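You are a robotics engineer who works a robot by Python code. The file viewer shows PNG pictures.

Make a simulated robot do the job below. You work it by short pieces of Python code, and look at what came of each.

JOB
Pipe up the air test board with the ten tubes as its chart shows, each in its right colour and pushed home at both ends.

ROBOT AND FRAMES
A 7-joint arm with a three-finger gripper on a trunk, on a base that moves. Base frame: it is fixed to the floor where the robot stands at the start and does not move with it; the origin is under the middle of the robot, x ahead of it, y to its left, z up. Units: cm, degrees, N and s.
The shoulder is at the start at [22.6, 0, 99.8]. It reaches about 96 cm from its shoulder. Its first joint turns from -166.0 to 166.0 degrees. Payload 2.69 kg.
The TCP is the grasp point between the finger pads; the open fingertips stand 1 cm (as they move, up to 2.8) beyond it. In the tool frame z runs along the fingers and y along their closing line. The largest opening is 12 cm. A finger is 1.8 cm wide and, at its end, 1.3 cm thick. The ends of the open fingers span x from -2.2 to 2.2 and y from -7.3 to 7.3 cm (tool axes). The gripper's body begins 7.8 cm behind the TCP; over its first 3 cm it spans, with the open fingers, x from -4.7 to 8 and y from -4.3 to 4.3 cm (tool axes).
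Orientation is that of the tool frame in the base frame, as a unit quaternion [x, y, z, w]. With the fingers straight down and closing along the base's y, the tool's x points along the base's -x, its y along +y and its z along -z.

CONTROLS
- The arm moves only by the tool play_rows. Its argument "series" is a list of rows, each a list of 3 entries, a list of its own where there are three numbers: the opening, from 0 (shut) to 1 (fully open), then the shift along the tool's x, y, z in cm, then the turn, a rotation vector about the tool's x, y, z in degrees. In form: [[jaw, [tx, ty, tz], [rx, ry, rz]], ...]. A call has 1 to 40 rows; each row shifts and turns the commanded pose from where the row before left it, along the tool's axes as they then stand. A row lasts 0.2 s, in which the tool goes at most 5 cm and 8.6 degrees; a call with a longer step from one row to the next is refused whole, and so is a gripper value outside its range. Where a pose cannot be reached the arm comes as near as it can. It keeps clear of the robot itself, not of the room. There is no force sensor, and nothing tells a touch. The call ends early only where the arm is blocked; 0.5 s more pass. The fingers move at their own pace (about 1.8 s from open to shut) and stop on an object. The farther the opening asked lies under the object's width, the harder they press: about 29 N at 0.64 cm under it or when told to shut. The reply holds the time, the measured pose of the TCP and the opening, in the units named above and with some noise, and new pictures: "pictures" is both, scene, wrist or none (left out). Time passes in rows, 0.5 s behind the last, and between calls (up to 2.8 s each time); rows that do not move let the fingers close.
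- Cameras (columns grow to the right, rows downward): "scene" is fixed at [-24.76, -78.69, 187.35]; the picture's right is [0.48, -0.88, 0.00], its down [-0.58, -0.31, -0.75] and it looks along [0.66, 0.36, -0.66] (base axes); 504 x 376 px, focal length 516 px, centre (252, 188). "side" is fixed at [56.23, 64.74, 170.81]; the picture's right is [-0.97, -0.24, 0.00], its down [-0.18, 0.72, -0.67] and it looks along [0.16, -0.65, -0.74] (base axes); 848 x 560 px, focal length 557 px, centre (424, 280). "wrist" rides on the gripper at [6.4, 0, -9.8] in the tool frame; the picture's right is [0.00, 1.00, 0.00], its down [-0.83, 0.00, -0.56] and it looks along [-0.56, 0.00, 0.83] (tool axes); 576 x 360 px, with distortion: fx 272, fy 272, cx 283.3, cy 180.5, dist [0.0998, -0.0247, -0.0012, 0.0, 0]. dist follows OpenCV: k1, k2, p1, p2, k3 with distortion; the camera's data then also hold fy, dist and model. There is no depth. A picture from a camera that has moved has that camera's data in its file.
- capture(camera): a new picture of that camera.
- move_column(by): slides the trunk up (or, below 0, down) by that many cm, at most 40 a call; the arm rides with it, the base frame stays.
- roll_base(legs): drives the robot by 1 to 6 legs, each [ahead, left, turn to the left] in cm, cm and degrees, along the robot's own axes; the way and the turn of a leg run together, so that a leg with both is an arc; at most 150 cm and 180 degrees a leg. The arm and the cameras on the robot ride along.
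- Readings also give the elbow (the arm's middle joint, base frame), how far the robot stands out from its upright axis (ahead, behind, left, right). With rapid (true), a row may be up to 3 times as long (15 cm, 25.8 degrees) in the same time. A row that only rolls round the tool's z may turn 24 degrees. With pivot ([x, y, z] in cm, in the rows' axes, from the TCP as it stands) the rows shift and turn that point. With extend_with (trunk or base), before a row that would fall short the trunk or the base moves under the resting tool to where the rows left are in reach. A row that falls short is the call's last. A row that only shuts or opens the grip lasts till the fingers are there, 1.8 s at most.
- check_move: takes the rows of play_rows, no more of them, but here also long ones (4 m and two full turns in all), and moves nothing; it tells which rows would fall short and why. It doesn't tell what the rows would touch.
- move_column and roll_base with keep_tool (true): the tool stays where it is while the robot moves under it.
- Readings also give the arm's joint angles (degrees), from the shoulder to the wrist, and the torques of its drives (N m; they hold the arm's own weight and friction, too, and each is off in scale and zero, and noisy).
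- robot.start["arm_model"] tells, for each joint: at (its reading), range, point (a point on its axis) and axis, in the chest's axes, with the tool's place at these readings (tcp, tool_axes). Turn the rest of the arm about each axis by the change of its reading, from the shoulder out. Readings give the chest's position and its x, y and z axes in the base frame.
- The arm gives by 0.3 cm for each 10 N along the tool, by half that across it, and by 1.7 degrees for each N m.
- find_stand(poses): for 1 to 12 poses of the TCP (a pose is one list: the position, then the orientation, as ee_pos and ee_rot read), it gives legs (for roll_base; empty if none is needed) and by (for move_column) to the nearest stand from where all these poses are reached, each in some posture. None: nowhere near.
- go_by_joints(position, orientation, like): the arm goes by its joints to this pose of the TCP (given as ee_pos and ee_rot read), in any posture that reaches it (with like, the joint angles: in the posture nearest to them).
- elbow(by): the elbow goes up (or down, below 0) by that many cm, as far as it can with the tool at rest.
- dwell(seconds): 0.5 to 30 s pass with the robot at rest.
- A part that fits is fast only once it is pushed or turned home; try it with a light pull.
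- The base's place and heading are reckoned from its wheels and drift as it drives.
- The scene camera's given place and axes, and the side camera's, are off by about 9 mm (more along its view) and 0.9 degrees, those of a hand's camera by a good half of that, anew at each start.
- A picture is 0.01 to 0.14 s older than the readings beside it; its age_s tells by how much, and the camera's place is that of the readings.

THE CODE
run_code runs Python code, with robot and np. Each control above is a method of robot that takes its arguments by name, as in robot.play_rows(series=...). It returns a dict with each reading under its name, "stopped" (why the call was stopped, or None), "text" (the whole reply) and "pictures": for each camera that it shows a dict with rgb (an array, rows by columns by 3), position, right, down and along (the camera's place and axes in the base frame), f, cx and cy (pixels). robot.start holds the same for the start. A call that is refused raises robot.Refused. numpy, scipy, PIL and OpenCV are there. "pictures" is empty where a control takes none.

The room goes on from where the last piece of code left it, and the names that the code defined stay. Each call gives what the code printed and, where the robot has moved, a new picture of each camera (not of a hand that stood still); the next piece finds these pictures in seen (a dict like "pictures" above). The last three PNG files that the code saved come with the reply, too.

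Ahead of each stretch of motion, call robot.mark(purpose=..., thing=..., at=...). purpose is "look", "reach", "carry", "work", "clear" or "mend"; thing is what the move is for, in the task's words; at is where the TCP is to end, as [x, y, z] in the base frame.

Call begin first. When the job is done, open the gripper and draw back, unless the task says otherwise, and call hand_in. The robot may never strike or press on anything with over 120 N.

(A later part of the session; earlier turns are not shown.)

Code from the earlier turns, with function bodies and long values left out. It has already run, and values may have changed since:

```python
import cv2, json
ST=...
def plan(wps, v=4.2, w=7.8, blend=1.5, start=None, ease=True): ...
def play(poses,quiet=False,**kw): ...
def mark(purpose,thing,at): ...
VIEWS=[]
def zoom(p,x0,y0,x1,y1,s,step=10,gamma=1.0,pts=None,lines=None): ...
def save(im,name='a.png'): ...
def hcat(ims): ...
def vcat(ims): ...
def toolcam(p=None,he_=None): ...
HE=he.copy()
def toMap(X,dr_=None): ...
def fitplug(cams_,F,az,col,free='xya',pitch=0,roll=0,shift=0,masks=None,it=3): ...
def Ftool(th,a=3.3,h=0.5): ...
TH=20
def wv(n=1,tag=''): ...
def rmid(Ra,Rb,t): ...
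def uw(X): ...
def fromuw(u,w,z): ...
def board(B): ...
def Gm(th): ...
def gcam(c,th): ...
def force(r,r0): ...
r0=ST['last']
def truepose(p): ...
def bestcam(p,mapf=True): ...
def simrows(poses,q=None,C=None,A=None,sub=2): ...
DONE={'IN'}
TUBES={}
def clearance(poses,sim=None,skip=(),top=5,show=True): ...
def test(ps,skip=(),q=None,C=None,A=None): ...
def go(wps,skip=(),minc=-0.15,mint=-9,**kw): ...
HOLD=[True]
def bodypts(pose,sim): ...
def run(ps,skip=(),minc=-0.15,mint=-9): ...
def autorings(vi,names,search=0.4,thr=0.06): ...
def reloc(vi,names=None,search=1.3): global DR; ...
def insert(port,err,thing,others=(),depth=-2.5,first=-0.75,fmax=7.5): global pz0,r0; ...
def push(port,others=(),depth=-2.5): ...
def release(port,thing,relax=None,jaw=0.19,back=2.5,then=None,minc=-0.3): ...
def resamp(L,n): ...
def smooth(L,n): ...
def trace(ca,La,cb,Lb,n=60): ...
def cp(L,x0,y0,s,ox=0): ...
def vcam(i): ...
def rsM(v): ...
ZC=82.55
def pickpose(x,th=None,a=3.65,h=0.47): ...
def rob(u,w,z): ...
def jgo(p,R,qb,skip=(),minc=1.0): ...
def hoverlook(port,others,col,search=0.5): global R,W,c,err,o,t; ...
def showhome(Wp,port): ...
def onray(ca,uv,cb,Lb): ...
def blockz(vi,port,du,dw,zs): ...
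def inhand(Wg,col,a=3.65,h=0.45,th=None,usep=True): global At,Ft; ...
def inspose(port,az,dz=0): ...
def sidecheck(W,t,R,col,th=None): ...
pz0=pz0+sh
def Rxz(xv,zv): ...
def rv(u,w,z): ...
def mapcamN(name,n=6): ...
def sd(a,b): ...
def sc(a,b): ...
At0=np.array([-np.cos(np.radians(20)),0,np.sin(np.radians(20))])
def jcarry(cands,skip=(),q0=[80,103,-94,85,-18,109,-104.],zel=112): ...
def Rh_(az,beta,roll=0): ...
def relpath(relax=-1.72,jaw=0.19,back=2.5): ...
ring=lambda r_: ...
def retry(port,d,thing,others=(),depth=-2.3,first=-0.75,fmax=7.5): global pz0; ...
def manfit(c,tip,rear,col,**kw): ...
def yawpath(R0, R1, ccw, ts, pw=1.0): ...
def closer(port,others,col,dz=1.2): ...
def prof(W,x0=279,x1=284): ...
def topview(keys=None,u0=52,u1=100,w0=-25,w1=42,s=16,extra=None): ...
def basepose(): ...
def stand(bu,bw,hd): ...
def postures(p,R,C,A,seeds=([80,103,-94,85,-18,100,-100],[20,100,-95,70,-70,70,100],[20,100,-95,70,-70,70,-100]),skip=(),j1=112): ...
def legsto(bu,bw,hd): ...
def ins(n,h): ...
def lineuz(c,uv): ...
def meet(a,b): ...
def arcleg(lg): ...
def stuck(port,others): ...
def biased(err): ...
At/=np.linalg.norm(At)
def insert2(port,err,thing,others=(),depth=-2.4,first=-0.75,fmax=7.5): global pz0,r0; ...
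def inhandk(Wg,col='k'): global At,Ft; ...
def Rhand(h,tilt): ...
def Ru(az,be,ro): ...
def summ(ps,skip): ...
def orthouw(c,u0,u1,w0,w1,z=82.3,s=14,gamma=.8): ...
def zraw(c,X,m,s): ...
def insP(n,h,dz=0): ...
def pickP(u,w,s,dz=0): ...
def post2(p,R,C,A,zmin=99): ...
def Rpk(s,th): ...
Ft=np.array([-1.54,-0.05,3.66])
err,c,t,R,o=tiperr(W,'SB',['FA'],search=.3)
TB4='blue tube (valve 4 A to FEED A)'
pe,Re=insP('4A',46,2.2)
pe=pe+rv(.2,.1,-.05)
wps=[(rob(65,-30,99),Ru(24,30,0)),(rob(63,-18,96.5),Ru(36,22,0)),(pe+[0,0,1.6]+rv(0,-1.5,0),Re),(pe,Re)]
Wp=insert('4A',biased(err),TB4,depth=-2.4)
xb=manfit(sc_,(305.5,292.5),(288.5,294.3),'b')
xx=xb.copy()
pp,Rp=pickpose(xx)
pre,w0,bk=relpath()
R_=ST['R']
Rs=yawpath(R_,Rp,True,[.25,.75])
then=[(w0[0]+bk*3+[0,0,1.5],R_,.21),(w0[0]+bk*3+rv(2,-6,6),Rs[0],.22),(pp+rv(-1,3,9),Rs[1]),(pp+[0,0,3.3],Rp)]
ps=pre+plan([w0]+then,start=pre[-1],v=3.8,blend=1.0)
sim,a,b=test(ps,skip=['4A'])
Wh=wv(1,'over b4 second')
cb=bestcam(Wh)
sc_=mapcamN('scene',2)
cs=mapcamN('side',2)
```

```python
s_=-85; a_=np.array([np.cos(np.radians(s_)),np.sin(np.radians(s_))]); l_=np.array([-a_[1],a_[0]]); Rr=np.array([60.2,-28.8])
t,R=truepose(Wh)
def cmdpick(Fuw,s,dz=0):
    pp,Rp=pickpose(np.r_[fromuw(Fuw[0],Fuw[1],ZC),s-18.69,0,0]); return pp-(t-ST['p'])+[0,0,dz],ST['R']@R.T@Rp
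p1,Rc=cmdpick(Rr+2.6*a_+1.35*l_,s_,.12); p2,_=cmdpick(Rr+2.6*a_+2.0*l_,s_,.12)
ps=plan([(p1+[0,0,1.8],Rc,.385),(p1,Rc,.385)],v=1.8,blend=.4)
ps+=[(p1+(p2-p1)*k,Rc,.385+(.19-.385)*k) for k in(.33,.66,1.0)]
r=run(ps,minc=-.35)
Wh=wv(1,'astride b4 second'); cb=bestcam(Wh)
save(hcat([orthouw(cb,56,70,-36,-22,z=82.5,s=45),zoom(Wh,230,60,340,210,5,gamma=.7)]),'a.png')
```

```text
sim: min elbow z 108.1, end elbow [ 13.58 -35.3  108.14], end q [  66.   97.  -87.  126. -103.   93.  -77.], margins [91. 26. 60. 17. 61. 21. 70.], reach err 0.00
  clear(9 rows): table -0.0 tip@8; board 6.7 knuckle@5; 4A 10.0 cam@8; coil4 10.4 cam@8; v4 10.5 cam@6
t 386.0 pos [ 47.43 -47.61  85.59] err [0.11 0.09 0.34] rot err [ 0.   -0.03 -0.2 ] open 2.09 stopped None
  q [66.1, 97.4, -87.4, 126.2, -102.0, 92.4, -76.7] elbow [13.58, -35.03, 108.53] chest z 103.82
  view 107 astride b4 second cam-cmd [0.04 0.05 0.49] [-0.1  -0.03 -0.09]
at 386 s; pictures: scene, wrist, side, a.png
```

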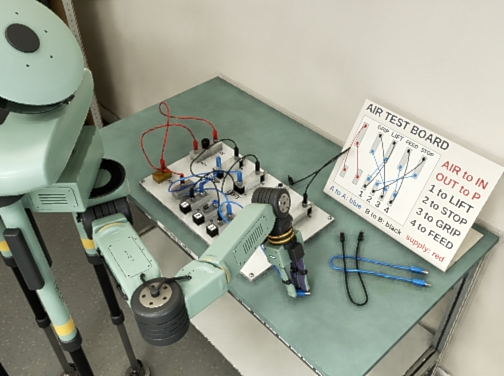

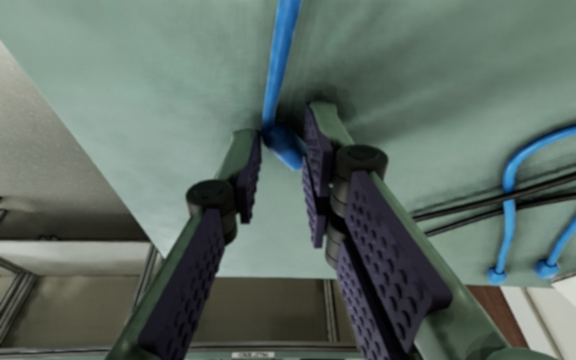

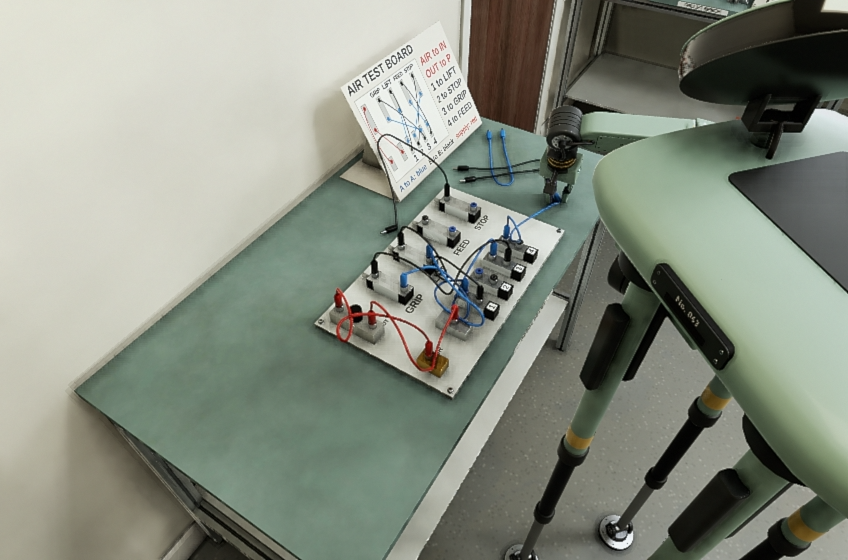

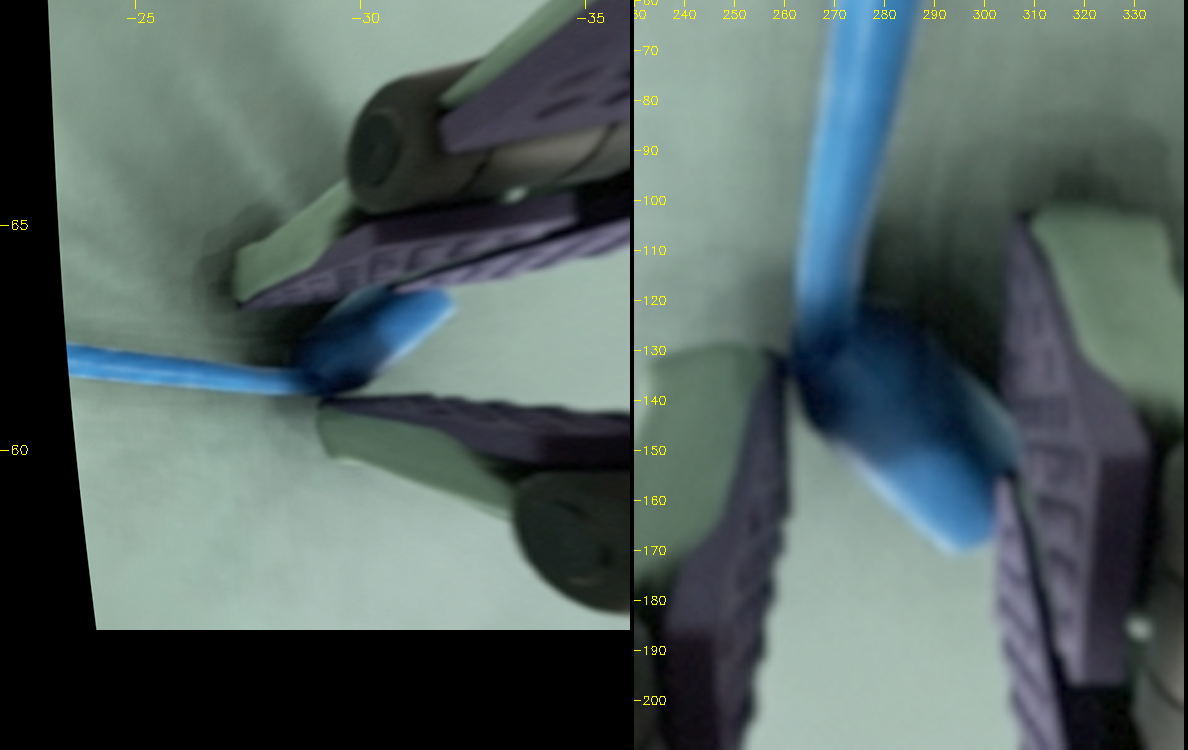

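```python
t,R=truepose(Wh)
p2,Rc=cmdpick([63.8,-32.0],-70,0)
ps=[((ST['p']+p2)/2+[0,0,.1],rmid(ST['R'],Rc,.5),.21),(p2+[0,0,.05],Rc,.21),(p2,Rc,.21),(p2,Rc,0.0)]
r=run(ps,minc=-.4)
Wg=wv(1,'gripped b4 second'); im=inhand(Wg,'b'); print(Ft,At); save(im,'a.png')
```

```text
sim: min elbow z 107.9, end elbow [ 12.11 -34.36 107.85], end q [  69.   96.  -88.  126. -104.   87.  -94.], margins [95. 27. 59. 21. 60. 25. 78.], reach err 0.00
  clear(4 rows): table -0.3 tip@2; board 6.9 knuckle@0; coil4 10.9 cam@0; 4A 11.0 cam@0; v4 11.1 cam@0
t 387.8 pos [ 47.68 -48.78  85.34] err [-0.02  0.1   0.34] rot err [0.   0.06 0.01] open 1.32 stopped None
  q [68.9, 96.6, -87.4, 126.0, -103.1, 86.6, -94.3] elbow [12.24, -34.29, 108.12] chest z 103.83
  view 108 gripped b4 second cam-cmd [-0.02 -0.1   0.36] [-0.01  0.01  0.18]
  in hand [-0.93  0.06  3.41] 1.1 pitch free [-0.96  0.16  3.42] [ 15.75 -54.3 ] 0.91
[-0.99  0.16  3.47] [-0.84  0.05 -0.55]
at 388 s; pictures: scene, wrist, side, a.png
```

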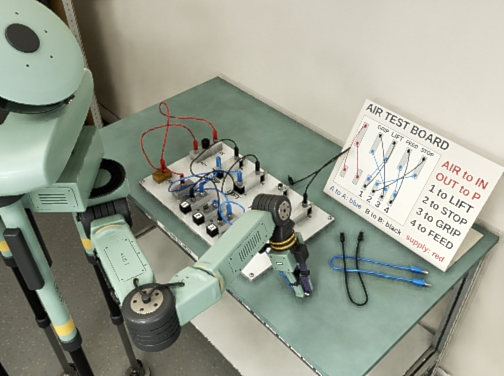

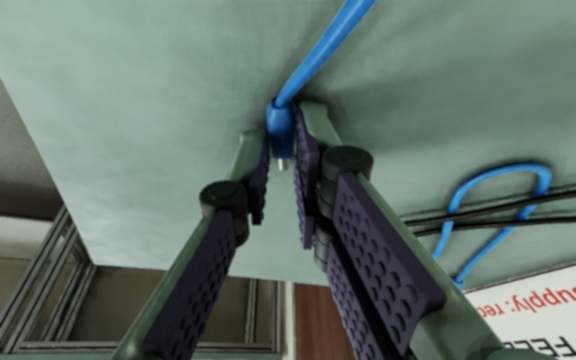

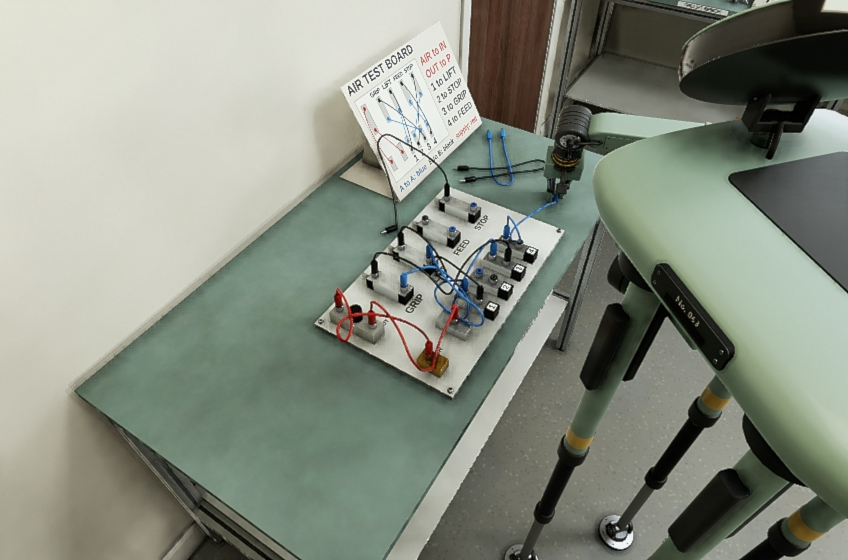

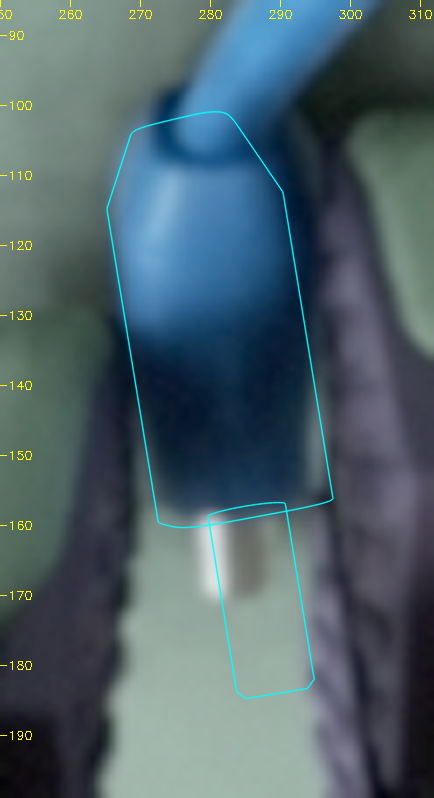

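```python
cw=gcam(toolcam(Wg,HE),TH); xa,e,E=fitplug([cw],Gm(TH)@Ftool(TH,2.9,.45),0,'b',free='xya',shift=4); Fa=Gm(TH).T@xa[:3]; print(Fa,xa[3],e)
d=(np.array([-1.37,0,3.57])-Fa)@At0; print('shift',d)
R=ST['R']; s3=R@At0; s3[2]=0; s3/=np.linalg.norm(s3); p=ST['p']; p2=p-s3*d
mark('mend',TB4,p2)
r=play([(p,R,.15),(p2+[0,0,.05],R,.15),(p2,R,.15),(p2,R,0.0)])
Wg=wv(1,'regripped b4 second'); im=inhand(Wg,'b'); print(Ft,At); save(im,'a.png')
```

```text
[-0.39  0.04  3.21] 3.2282804873295503 0.887350077900412
shift 1.0450083735582782
t 389.6 pos [ 47.8  -47.77  85.41] err [0.11 0.06 0.41] rot err [-0.17 -0.08  0.12] open 1.32 stopped None
  q [69.1, 96.8, -87.3, 127.9, -103.1, 86.9, -92.5] elbow [12.17, -34.36, 108.61] chest z 103.83
  view 109 regripped b4 second cam-cmd [0.12 0.   0.45] [-0.18 -0.08  0.11]
  in hand [-0.84  0.05  3.38] 0.46 pitch free [-0.87  0.06  3.39] [ 2.95 -2.41] 0.49
[-0.9   0.06  3.44] [-0.94  0.02  0.34]
at 390 s; pictures: scene, wrist, side, a.png
```

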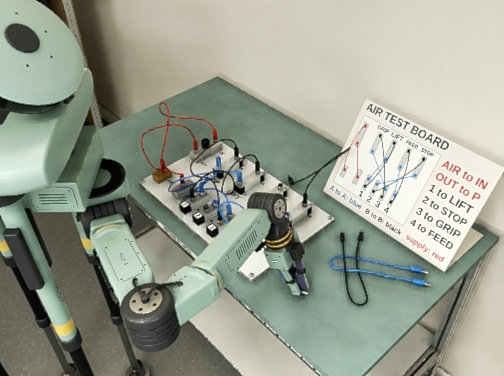

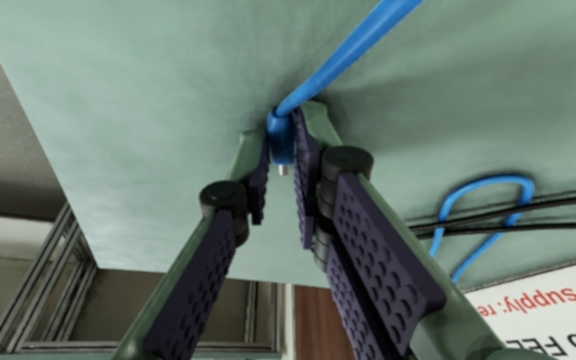

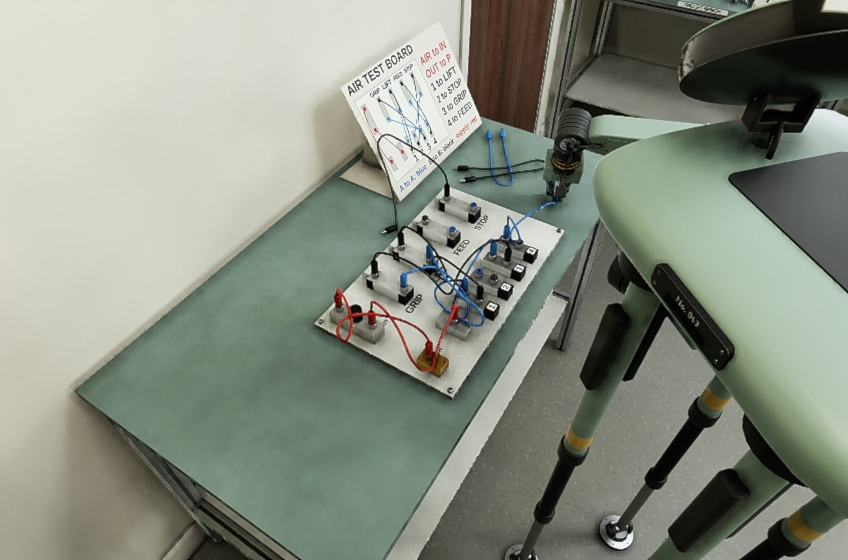

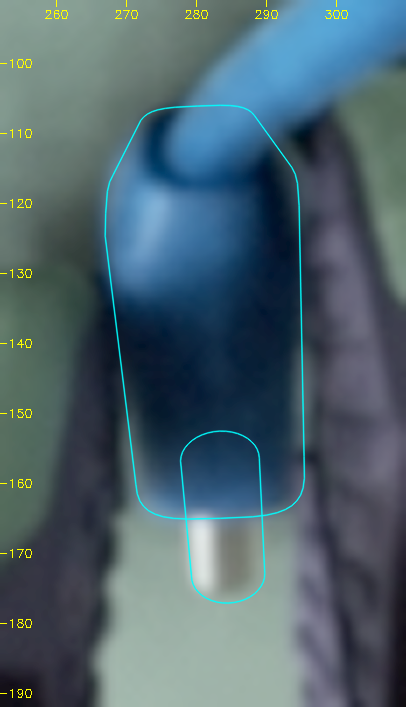

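```python
R0=ST['R']; p0=ST['p']
for h in (62,72):
    pe,Re=insP('FA',h,2.2); Rs=yawpath(R0,Re,False,[.3,.7,.95],pw=.8)
    wps=[(p0+[0,0,4],R0),(rob(63,-24,100),Rs[0]),(rob(67,-13,110),Rs[1]),(rob(74,-5,106),Rs[2]),(pe+[0,0,4],Re),(pe,Re)]
    ps=plan(wps); sim,a,b=test(ps,skip=['FA']); clearance(ps[3:],sim[3:],skip=['FA'])
    print([uw(toMap(s[1][3])).round(0).tolist() for s in sim[::3]])
    pi_,_=insP('FA',h,-1.6); ps3=ps+plan([(pi_,Re,.19)],start=ps[-1]); sim3=simrows(ps3); clearance(ps3[-1:],sim3[-1:],skip=['FA'],top=7); HOLD[0]=False; clearance(ps3[-1:],sim3[-1:],skip=['FA'],top=3); HOLD[0]=True; print(uw(toMap(sim3[-1][1][3])),sim3[-1][0].round(0))
```

```text
sim: min elbow z 99.3, end elbow [ 16.01 -36.66  99.27], end q [ 61.  83. -90. 117. -35.  53. -68.], margins [95. 17. 57. 20. 63. 13. 78.], reach err 0.00
  clear(19 rows): table 1.4 plug@0; c3 3.8 plug@18; 4A 4.4 body@18; SA 5.1 knuckle@18; c4 6.2 knuckle@18
  clear(16 rows): c3 3.8 plug@15; 4A 4.4 body@15; SA 5.1 knuckle@15; c4 6.2 knuckle@15; FB 6.2 tip@15
[[24.0, -28.0, 109.0], [27.0, -28.0, 111.0], [29.0, -28.0, 115.0], [29.0, -28.0, 115.0], [29.0, -29.0, 111.0], [29.0, -29.0, 104.0], [29.0, -29.0, 99.0]]
  clear(1 rows): c3 -0.0 plug@0; SA 1.8 link@0; board 2.7 plug@0; c4 2.8 link@0; 4A 2.9 body@0; table 3.9 plug@0; v4 4.4 body@0
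  clear(1 rows): c3 0.5 tip@0; SA 1.8 link@0; c4 2.8 link@0
[ 28.84 -28.8   97.26] [ 62.  80. -94. 117. -37.  53. -71.]
  sim: min elbow z 99.8, end elbow [ 19.48 -38.34  99.83], end q [ 55.  84. -89. 109. -30.  64. -75.], margins [95. 17. 58. 20. 63. 12. 77.], reach err 0.00
  clear(18 rows): table 1.4 plug@0; c3 3.8 plug@17; SA 4.9 box@17; FB 5.8 tip@17; c4 6.0 box@17
  clear(15 rows): c3 3.8 plug@14; SA 4.9 box@14; FB 5.8 tip@14; c4 6.0 box@14; 4A 6.0 body@14
[[24.0, -28.0, 109.0], [27.0, -28.0, 112.0], [29.0, -28.0, 115.0], [31.0, -28.0, 115.0], [32.0, -29.0, 110.0], [33.0, -30.0, 102.0]]
  clear(1 rows): c3 -0.0 plug@0; SA 1.5 link@0; c4 2.3 box@0; board 2.7 plug@0; table 3.9 plug@0; FB 4.4 tip@0; 4A 4.9 body@0
  clear(1 rows): c3 0.5 tip@0; SA 1.5 link@0; c4 2.3 box@0
[ 32.72 -29.25  97.89] [ 55.  81. -93. 108. -32.  63. -78.]
at 390 s; pictures: none, as the robot has not moved
```

```python
pe=pe+rv(.1,.1,-.2); wps[-1]=(pe,Re); wps[-2]=(pe+[0,0,4],Re)
mark('carry',TB4,pe); r=go(wps,skip=['FA'])
hoverlook('FA',['FB','2A'],'b')
cs=mapcamN('side',2); sc_=mapcamN('scene',2); save(hcat([zoom(cs,400,150,580,320,5,step=20,gamma=.8),zoom(sc_,170,120,340,280,5,step=20,gamma=.8)]),'b.png')
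```

```text
sim: min elbow z 99.7, end elbow [ 19.58 -38.37  99.74], end q [ 55.  83. -89. 109. -30.  64. -75.], margins [95. 17. 58. 20. 63. 12. 77.], reach err 0.00
  clear(18 rows): table 1.4 plug@0; c3 3.6 plug@17; SA 4.7 box@17; FB 5.6 tip@17; c4 5.7 box@17
t 393.7 pos [ 68.14 -29.65  93.26] err [-0.08 -0.06  0.27] rot err [ 0.11 -0.17  0.23] open 1.32 stopped None
  q [55.0, 78.2, -85.6, 109.1, -35.4, 66.7, -70.7] elbow [19.8, -37.85, 96.76] chest z 103.83
  view 110 over FA cam-cmd [-0.3  -0.34  0.15] [ 0.02 -0.23  0.04]
  ring FA [283.58 193.19] 0.006  ring FB [384.02 165.18] 0.067  ring 2A [104.57 150.96] 0.014
  pnp [ 0.12  0.2  -0.07 -0.02 -0.05  0.01] 0.05 tip-port (u,w,z) [ 0.   -0.09  2.09] axis [ 0.  0. -1.]
at 394 s; pictures: scene, wrist, side, a.png, b.png
```

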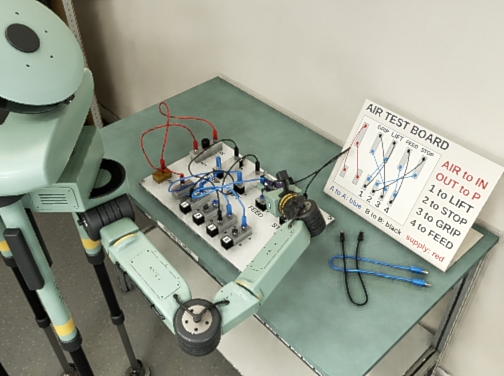

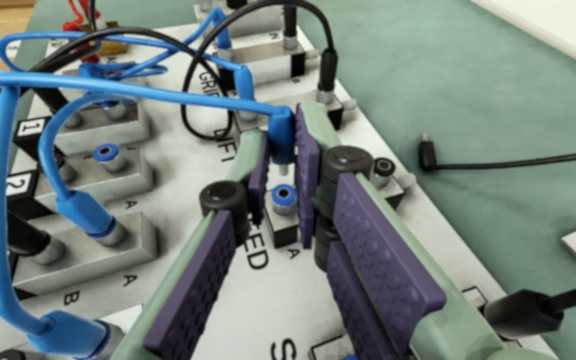

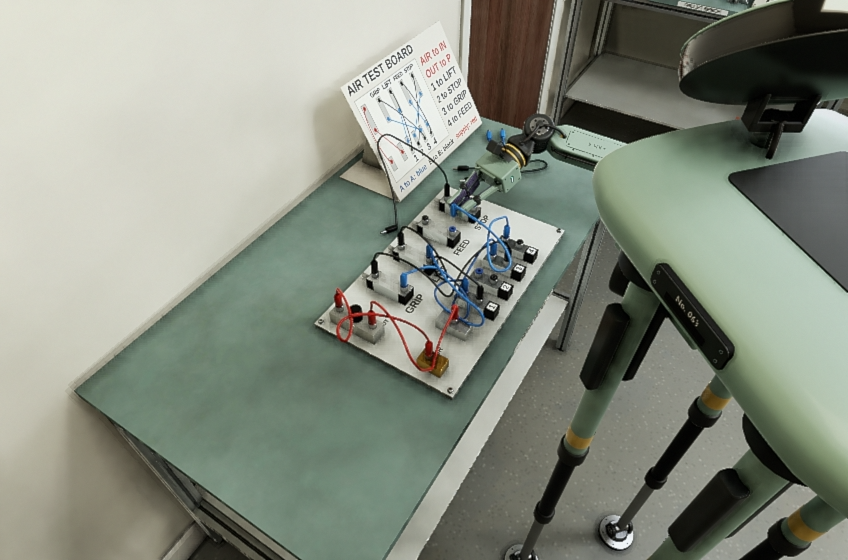

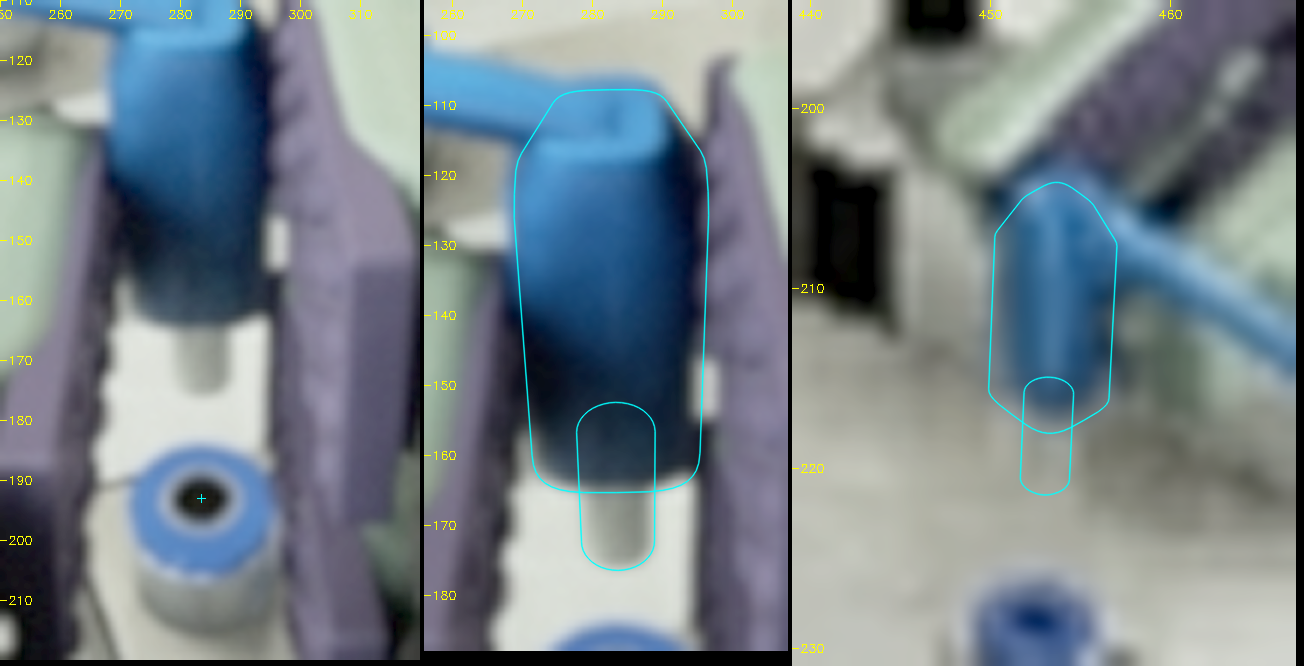

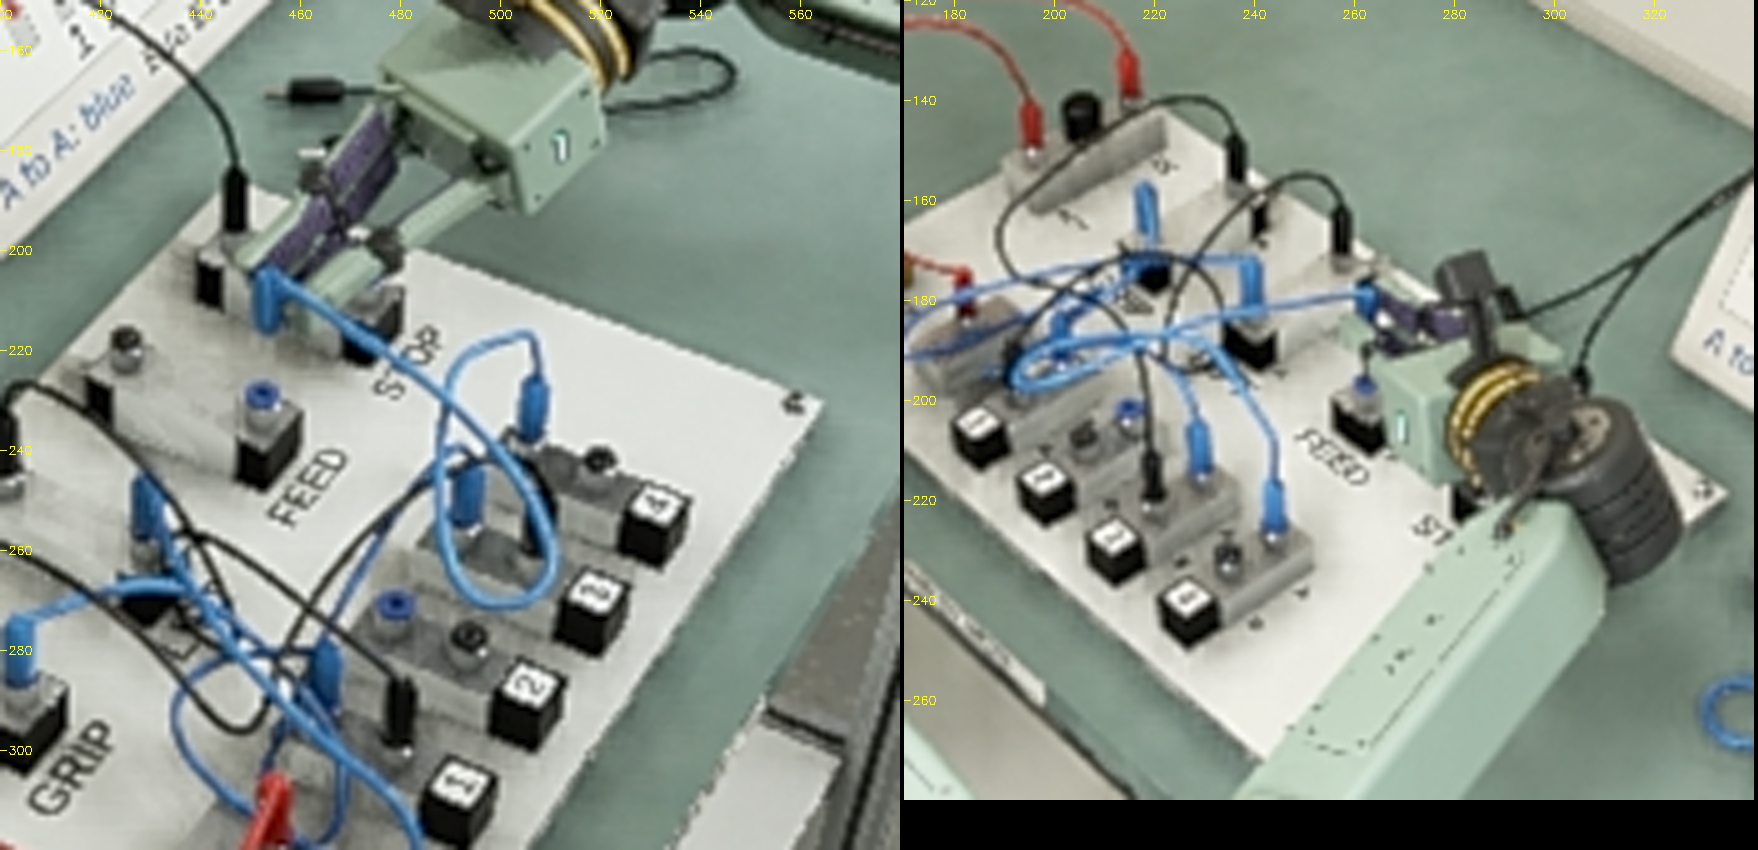

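```python
Wp=insert('FA',biased(err),TB4,depth=-2.4); showhome(Wp,'FA')
cs=mapcamN('side',4); sc_=mapcamN('scene',4); save(hcat([zoom(cs,400,150,580,320,5,step=20,gamma=.8),zoom(sc_,170,120,340,280,5,step=20,gamma=.8)]),'b.png')
```

```text
entered: F [ 2.29  0.74 -1.82] err [-0.08 -0.    0.47] open 1.32
  pushed: F [  1.06   1.98 -15.79] err [-0.21 -0.17  0.98] open 1.32
  view 111 home FA cam-cmd [-0.26 -0.29  0.84] [ 0.78 -0.99 -0.1 ]
at 396 s; pictures: scene, wrist, side, a.png, b.png
```

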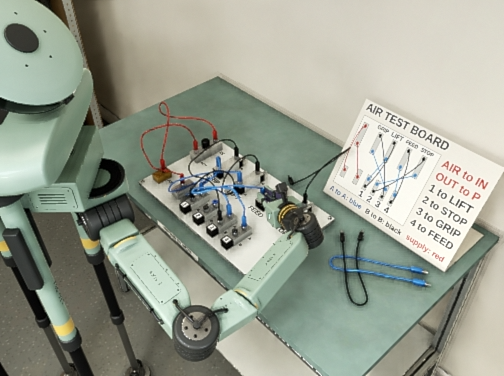

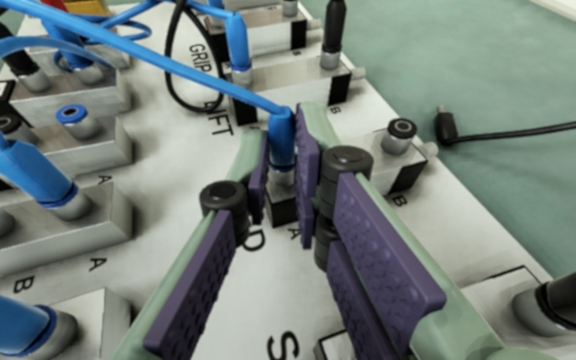

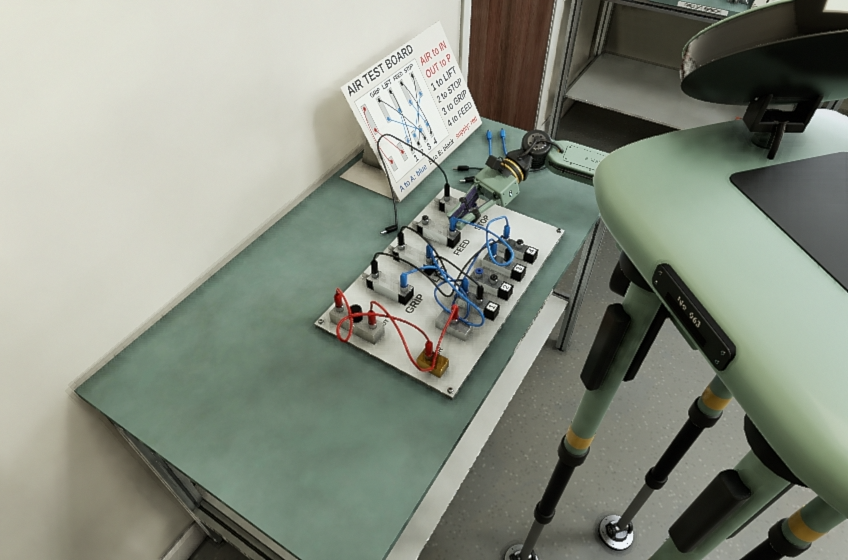

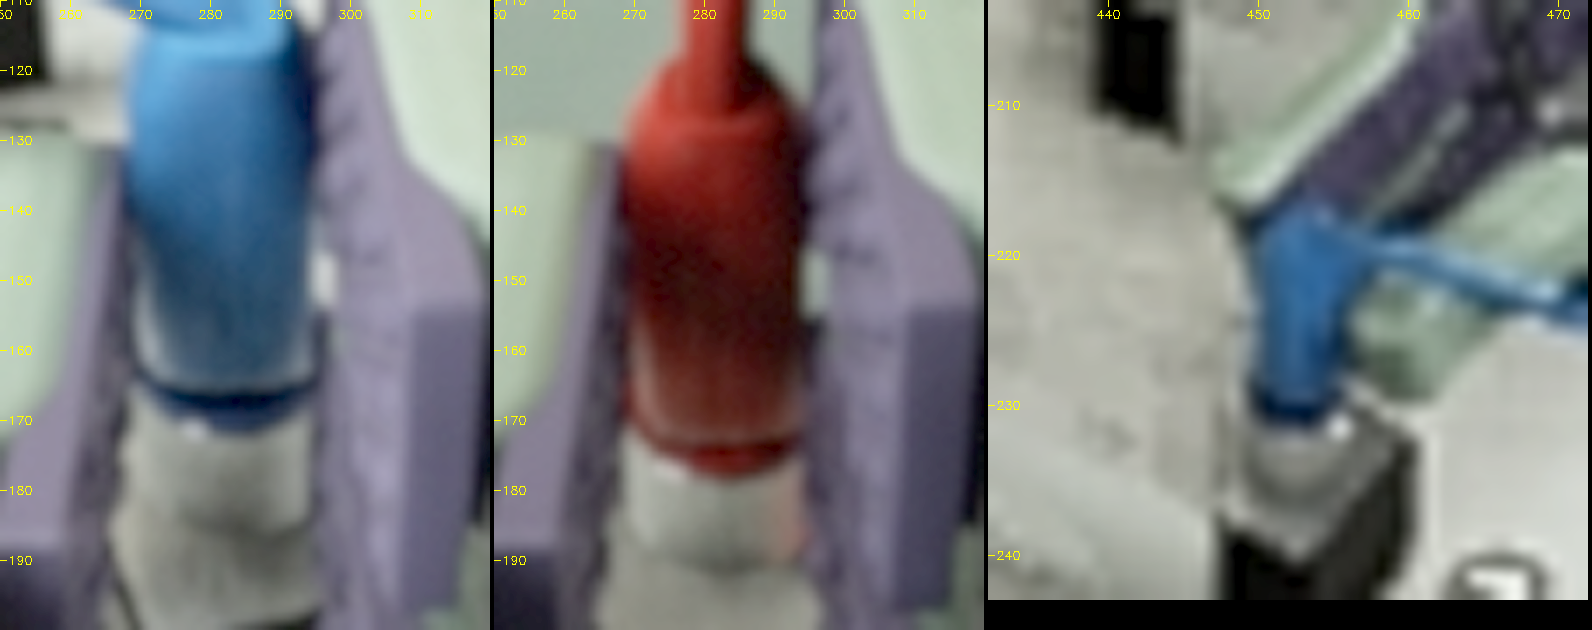

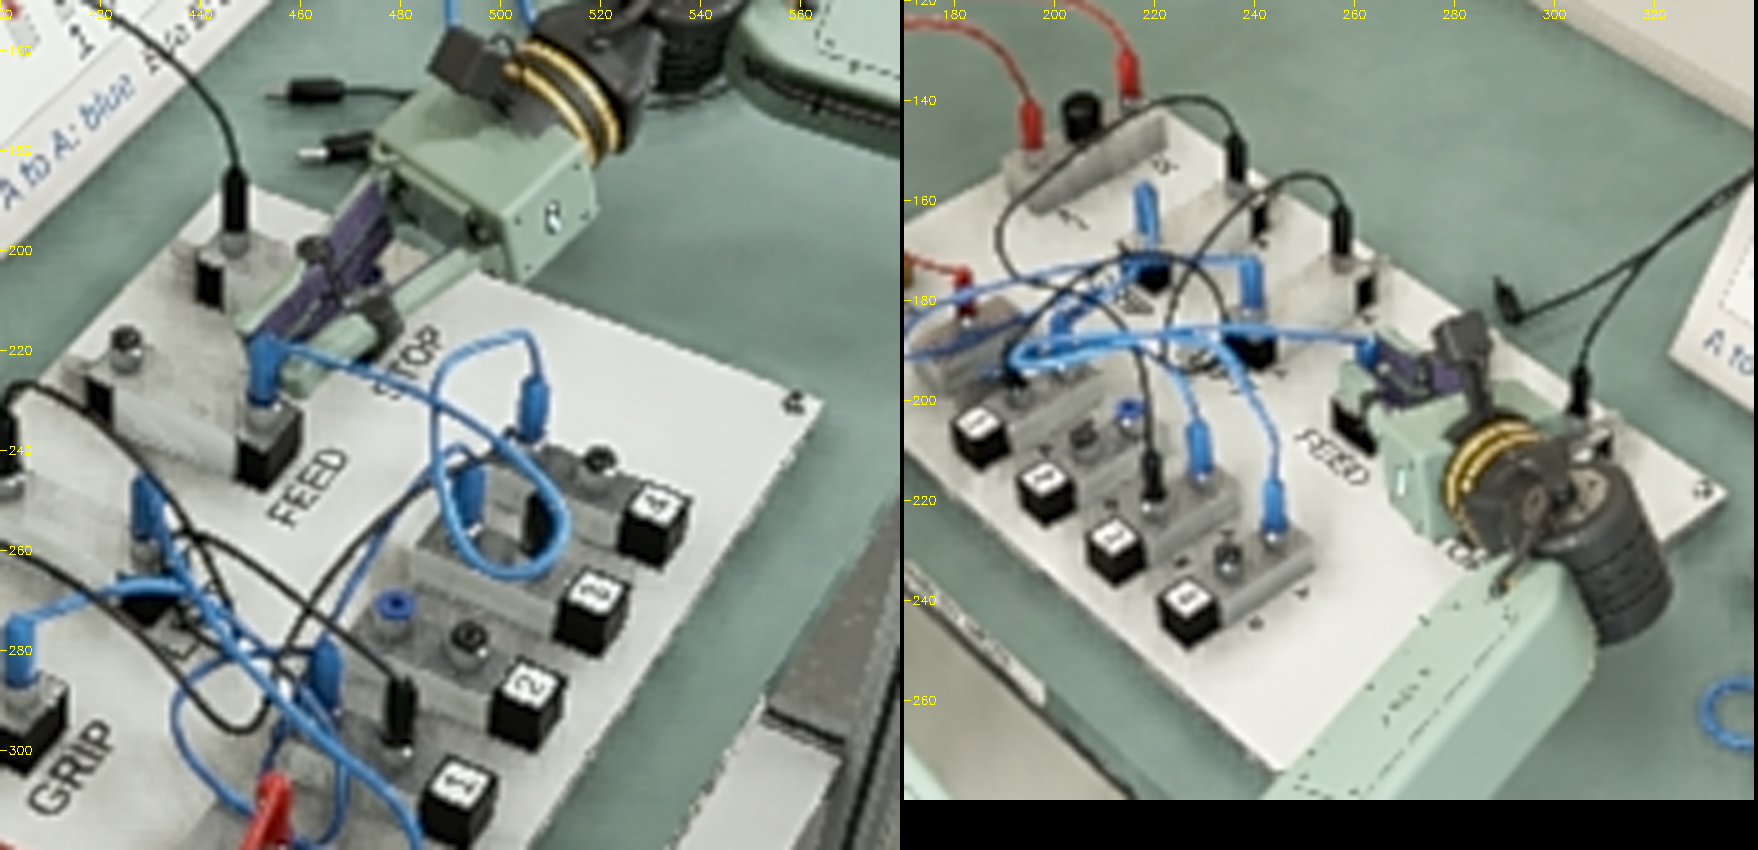

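```python
Wp0=Wp
r=play([(pz0+[0,0,-2.63],ST['R'],0.0)]); print(force(r,r0))
Wp=wv(1,'home FA again')
save(hcat([zoom(Wp0,260,150,305,195,12,gamma=.6,step=5),zoom(Wp,260,150,305,195,12,gamma=.6,step=5),zoom(VIEWS[105],260,155,305,200,12,gamma=.6,step=5)]),'a.png')
```

```text
t 396.6 pos [ 68.21 -29.52  89.38] err [-0.09 -0.08  1.11] rot err [ 0.76 -1.05 -0.06] open 1.32 stopped None
  q [55.6, 74.4, -89.0, 108.1, -38.0, 66.4, -74.0] elbow [19.78, -37.18, 94.15] chest z 103.91
[  0.45   1.79 -19.11]
  view 112 home FA again cam-cmd [-0.28 -0.26  0.94] [ 0.79 -1.06 -0.05]
at 397 s; pictures: scene, wrist, side, a.png
```

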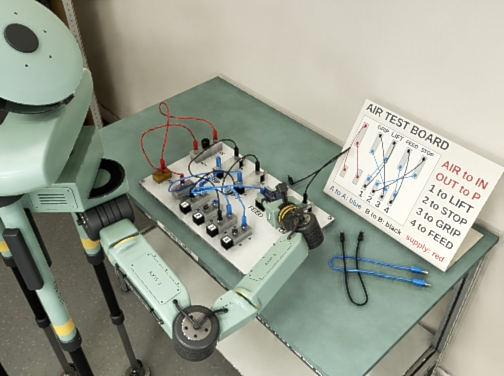

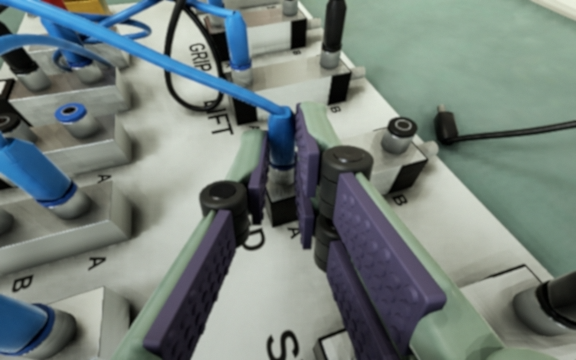

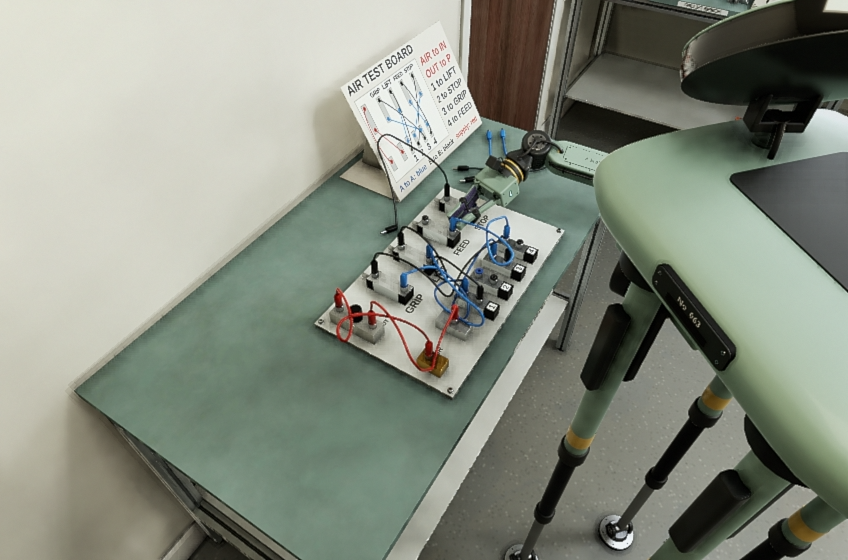

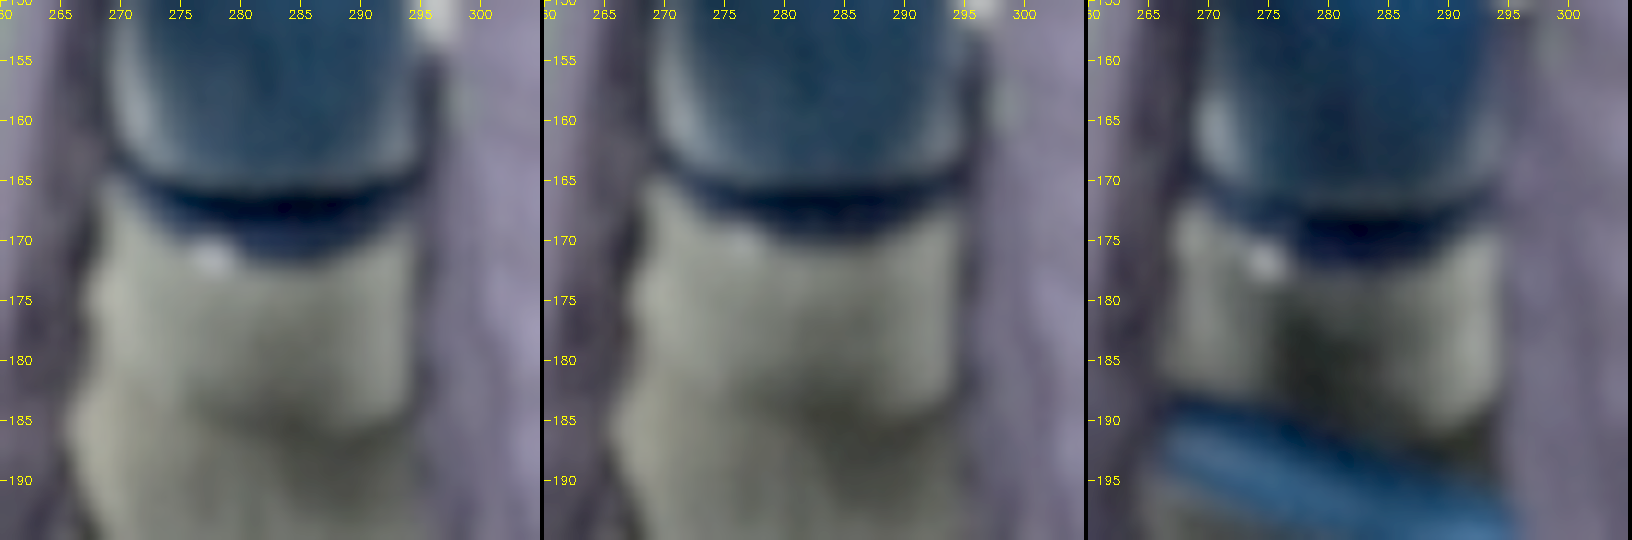

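```python
hv=[(i,v['tag']) for i,v in enumerate(VIEWS) if 'home' in v.get('tag','') or 'push' in v.get('tag','') or i==16]
print(hv)
ims=[]
for i,tg in hv:
    v=VIEWS[i]; im=zoom(v,266,158,298,188,8,gamma=.55,step=5); cv2.putText(im,'%d %s'%(i,tg),(40,230),0,.55,(255,0,0),2); ims.append(im)
    print(i,tg,'err z',round(v['last']['ee_pos'][2]-v['cmd'][0][2],2),end='; ')
while len(ims)%6: ims.append(np.zeros_like(ims[0]))
save(vcat([hcat(ims[k:k+6]) for k in range(0,len(ims),6)]),'a.png')
```

```text
[(13, 'push IN'), (14, 'push IN'), (15, 'push IN'), (16, 'push IN'), (17, 'push IN'), (18, 'push IN'), (19, 'push IN'), (26, 'home AIR'), (32, 'home OUT'), (45, 'home P'), (46, 'home P'), (53, 'home 3A'), (58, 'home GA'), (65, 'home GB'), (70, 'home 3B'), (71, 'home 3B'), (79, 'home LA'), (84, 'home 1A'), (88, 'home LB'), (92, 'home 1B'), (100, 'home SB'), (105, 'home 4A'), (111, 'home FA'), (112, 'home FA again')]
13 push IN err z 0.27; 14 push IN err z 0.53; 15 push IN err z 0.44; 16 push IN err z 0.72; 17 push IN err z -0.15; 18 push IN err z 0.38; 19 push IN err z 0.58; 26 home AIR err z 0.79; 32 home OUT err z 0.64; 45 home P err z 0.44; 46 home P err z 0.68; 53 home 3A err z 0.7; 58 home GA err z 0.74; 65 home GB err z 0.78; 70 home 3B err z 1.19; 71 home 3B err z 1.53; 79 home LA err z 0.81; 84 home 1A err z 1.04; 88 home LB err z 1.24; 92 home 1B err z 1.02; 100 home SB err z 1.22; 105 home 4A err z 1.1; 111 home FA err z 0.98; 112 home FA again err z 1.11;
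at 397 s; pictures: a.png
```

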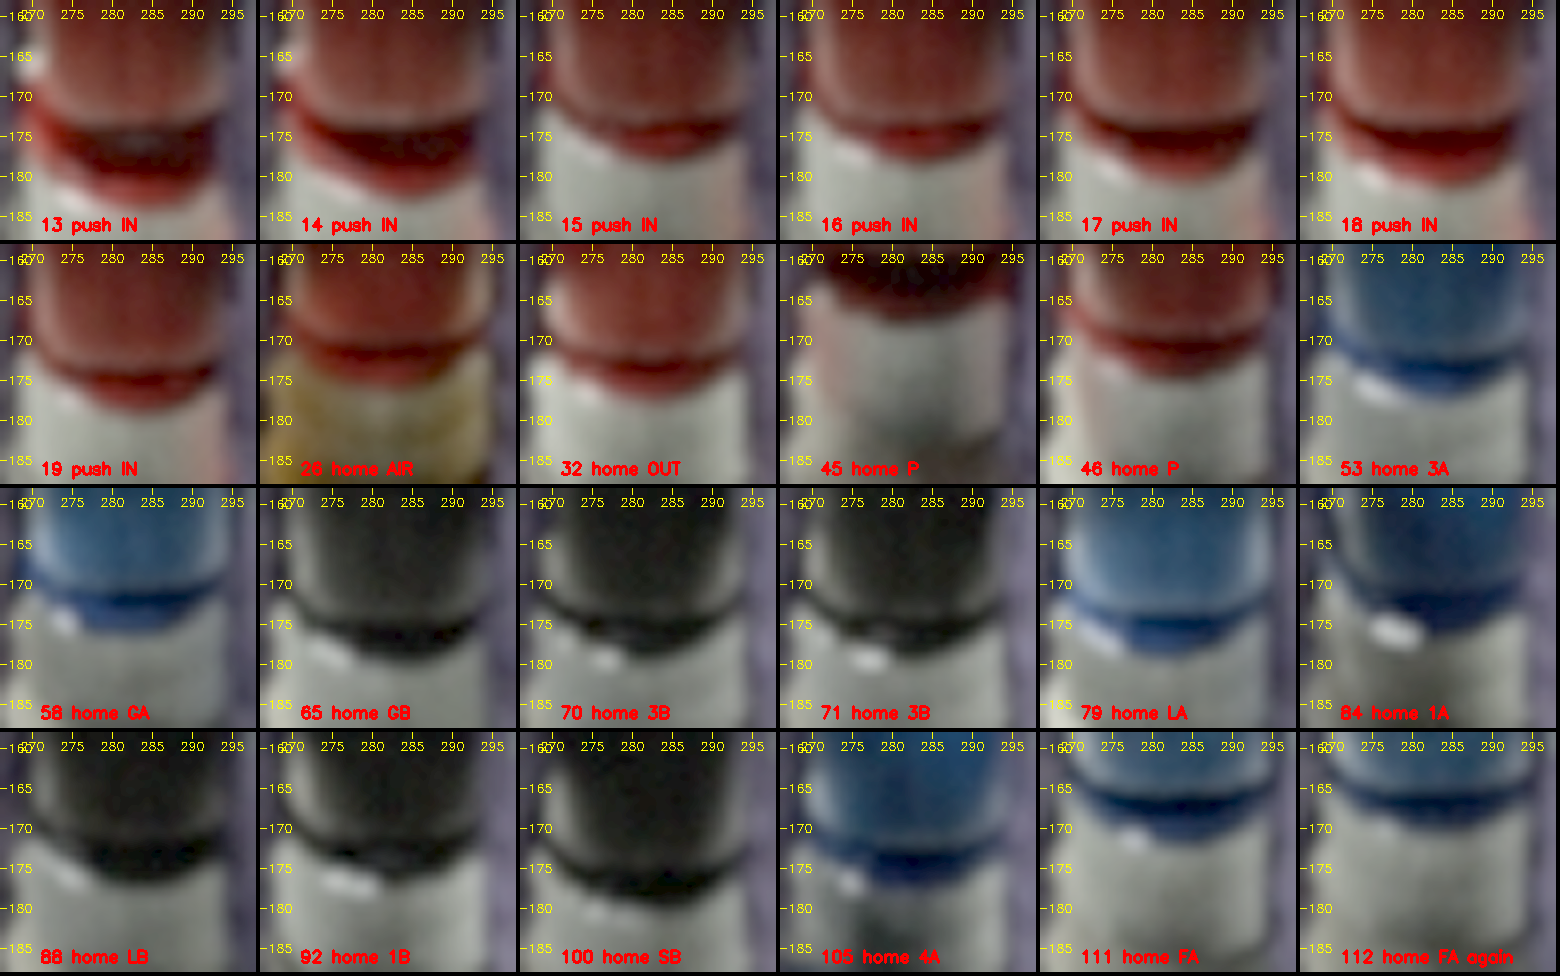

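```python
sc_=mapcamN('scene',10); cs=mapcamN('side',6)
save(orthouw(sc_,58,98,-56,-14,s=22),'a.png')
# record the new slack in my clearance model
try:
    Ls=cp([(262,345),(330,360),(420,392),(500,440),(550,490),(565,530),(545,567),(510,577),(470,555),(442,490),(433,420),(450,365),(490,340),(525,335),(535,375)],400,150,5)
    Lc=cp([(1362,340),(1280,333),(1200,332),(1120,345),(1060,362),(1025,369),(1013,358),(1030,347),(1090,341),(1160,337),(1205,342),(1235,375),(1260,415),(1272,450),(1273,480)],170,120,5,904)
    TUBES['b4']=trace(cs,Ls,sc_,Lc)
except Exception as e: print(e)
```

```text
len 42.7 mean gap 0.12 [[76.0, -1.0, 91.0], [73.0, -0.0, 92.0], [69.0, 1.0, 94.0], [66.0, 2.0, 95.0], [62.0, 3.0, 95.0], [59.0, 5.0, 94.0], [60.0, 8.0, 93.0], [64.0, 6.0, 93.0], [66.0, 3.0, 94.0], [67.0, -1.0, 95.0], [66.0, -4.0, 94.0], [65.0, -6.0, 90.0]]
at 397 s; pictures: a.png
```

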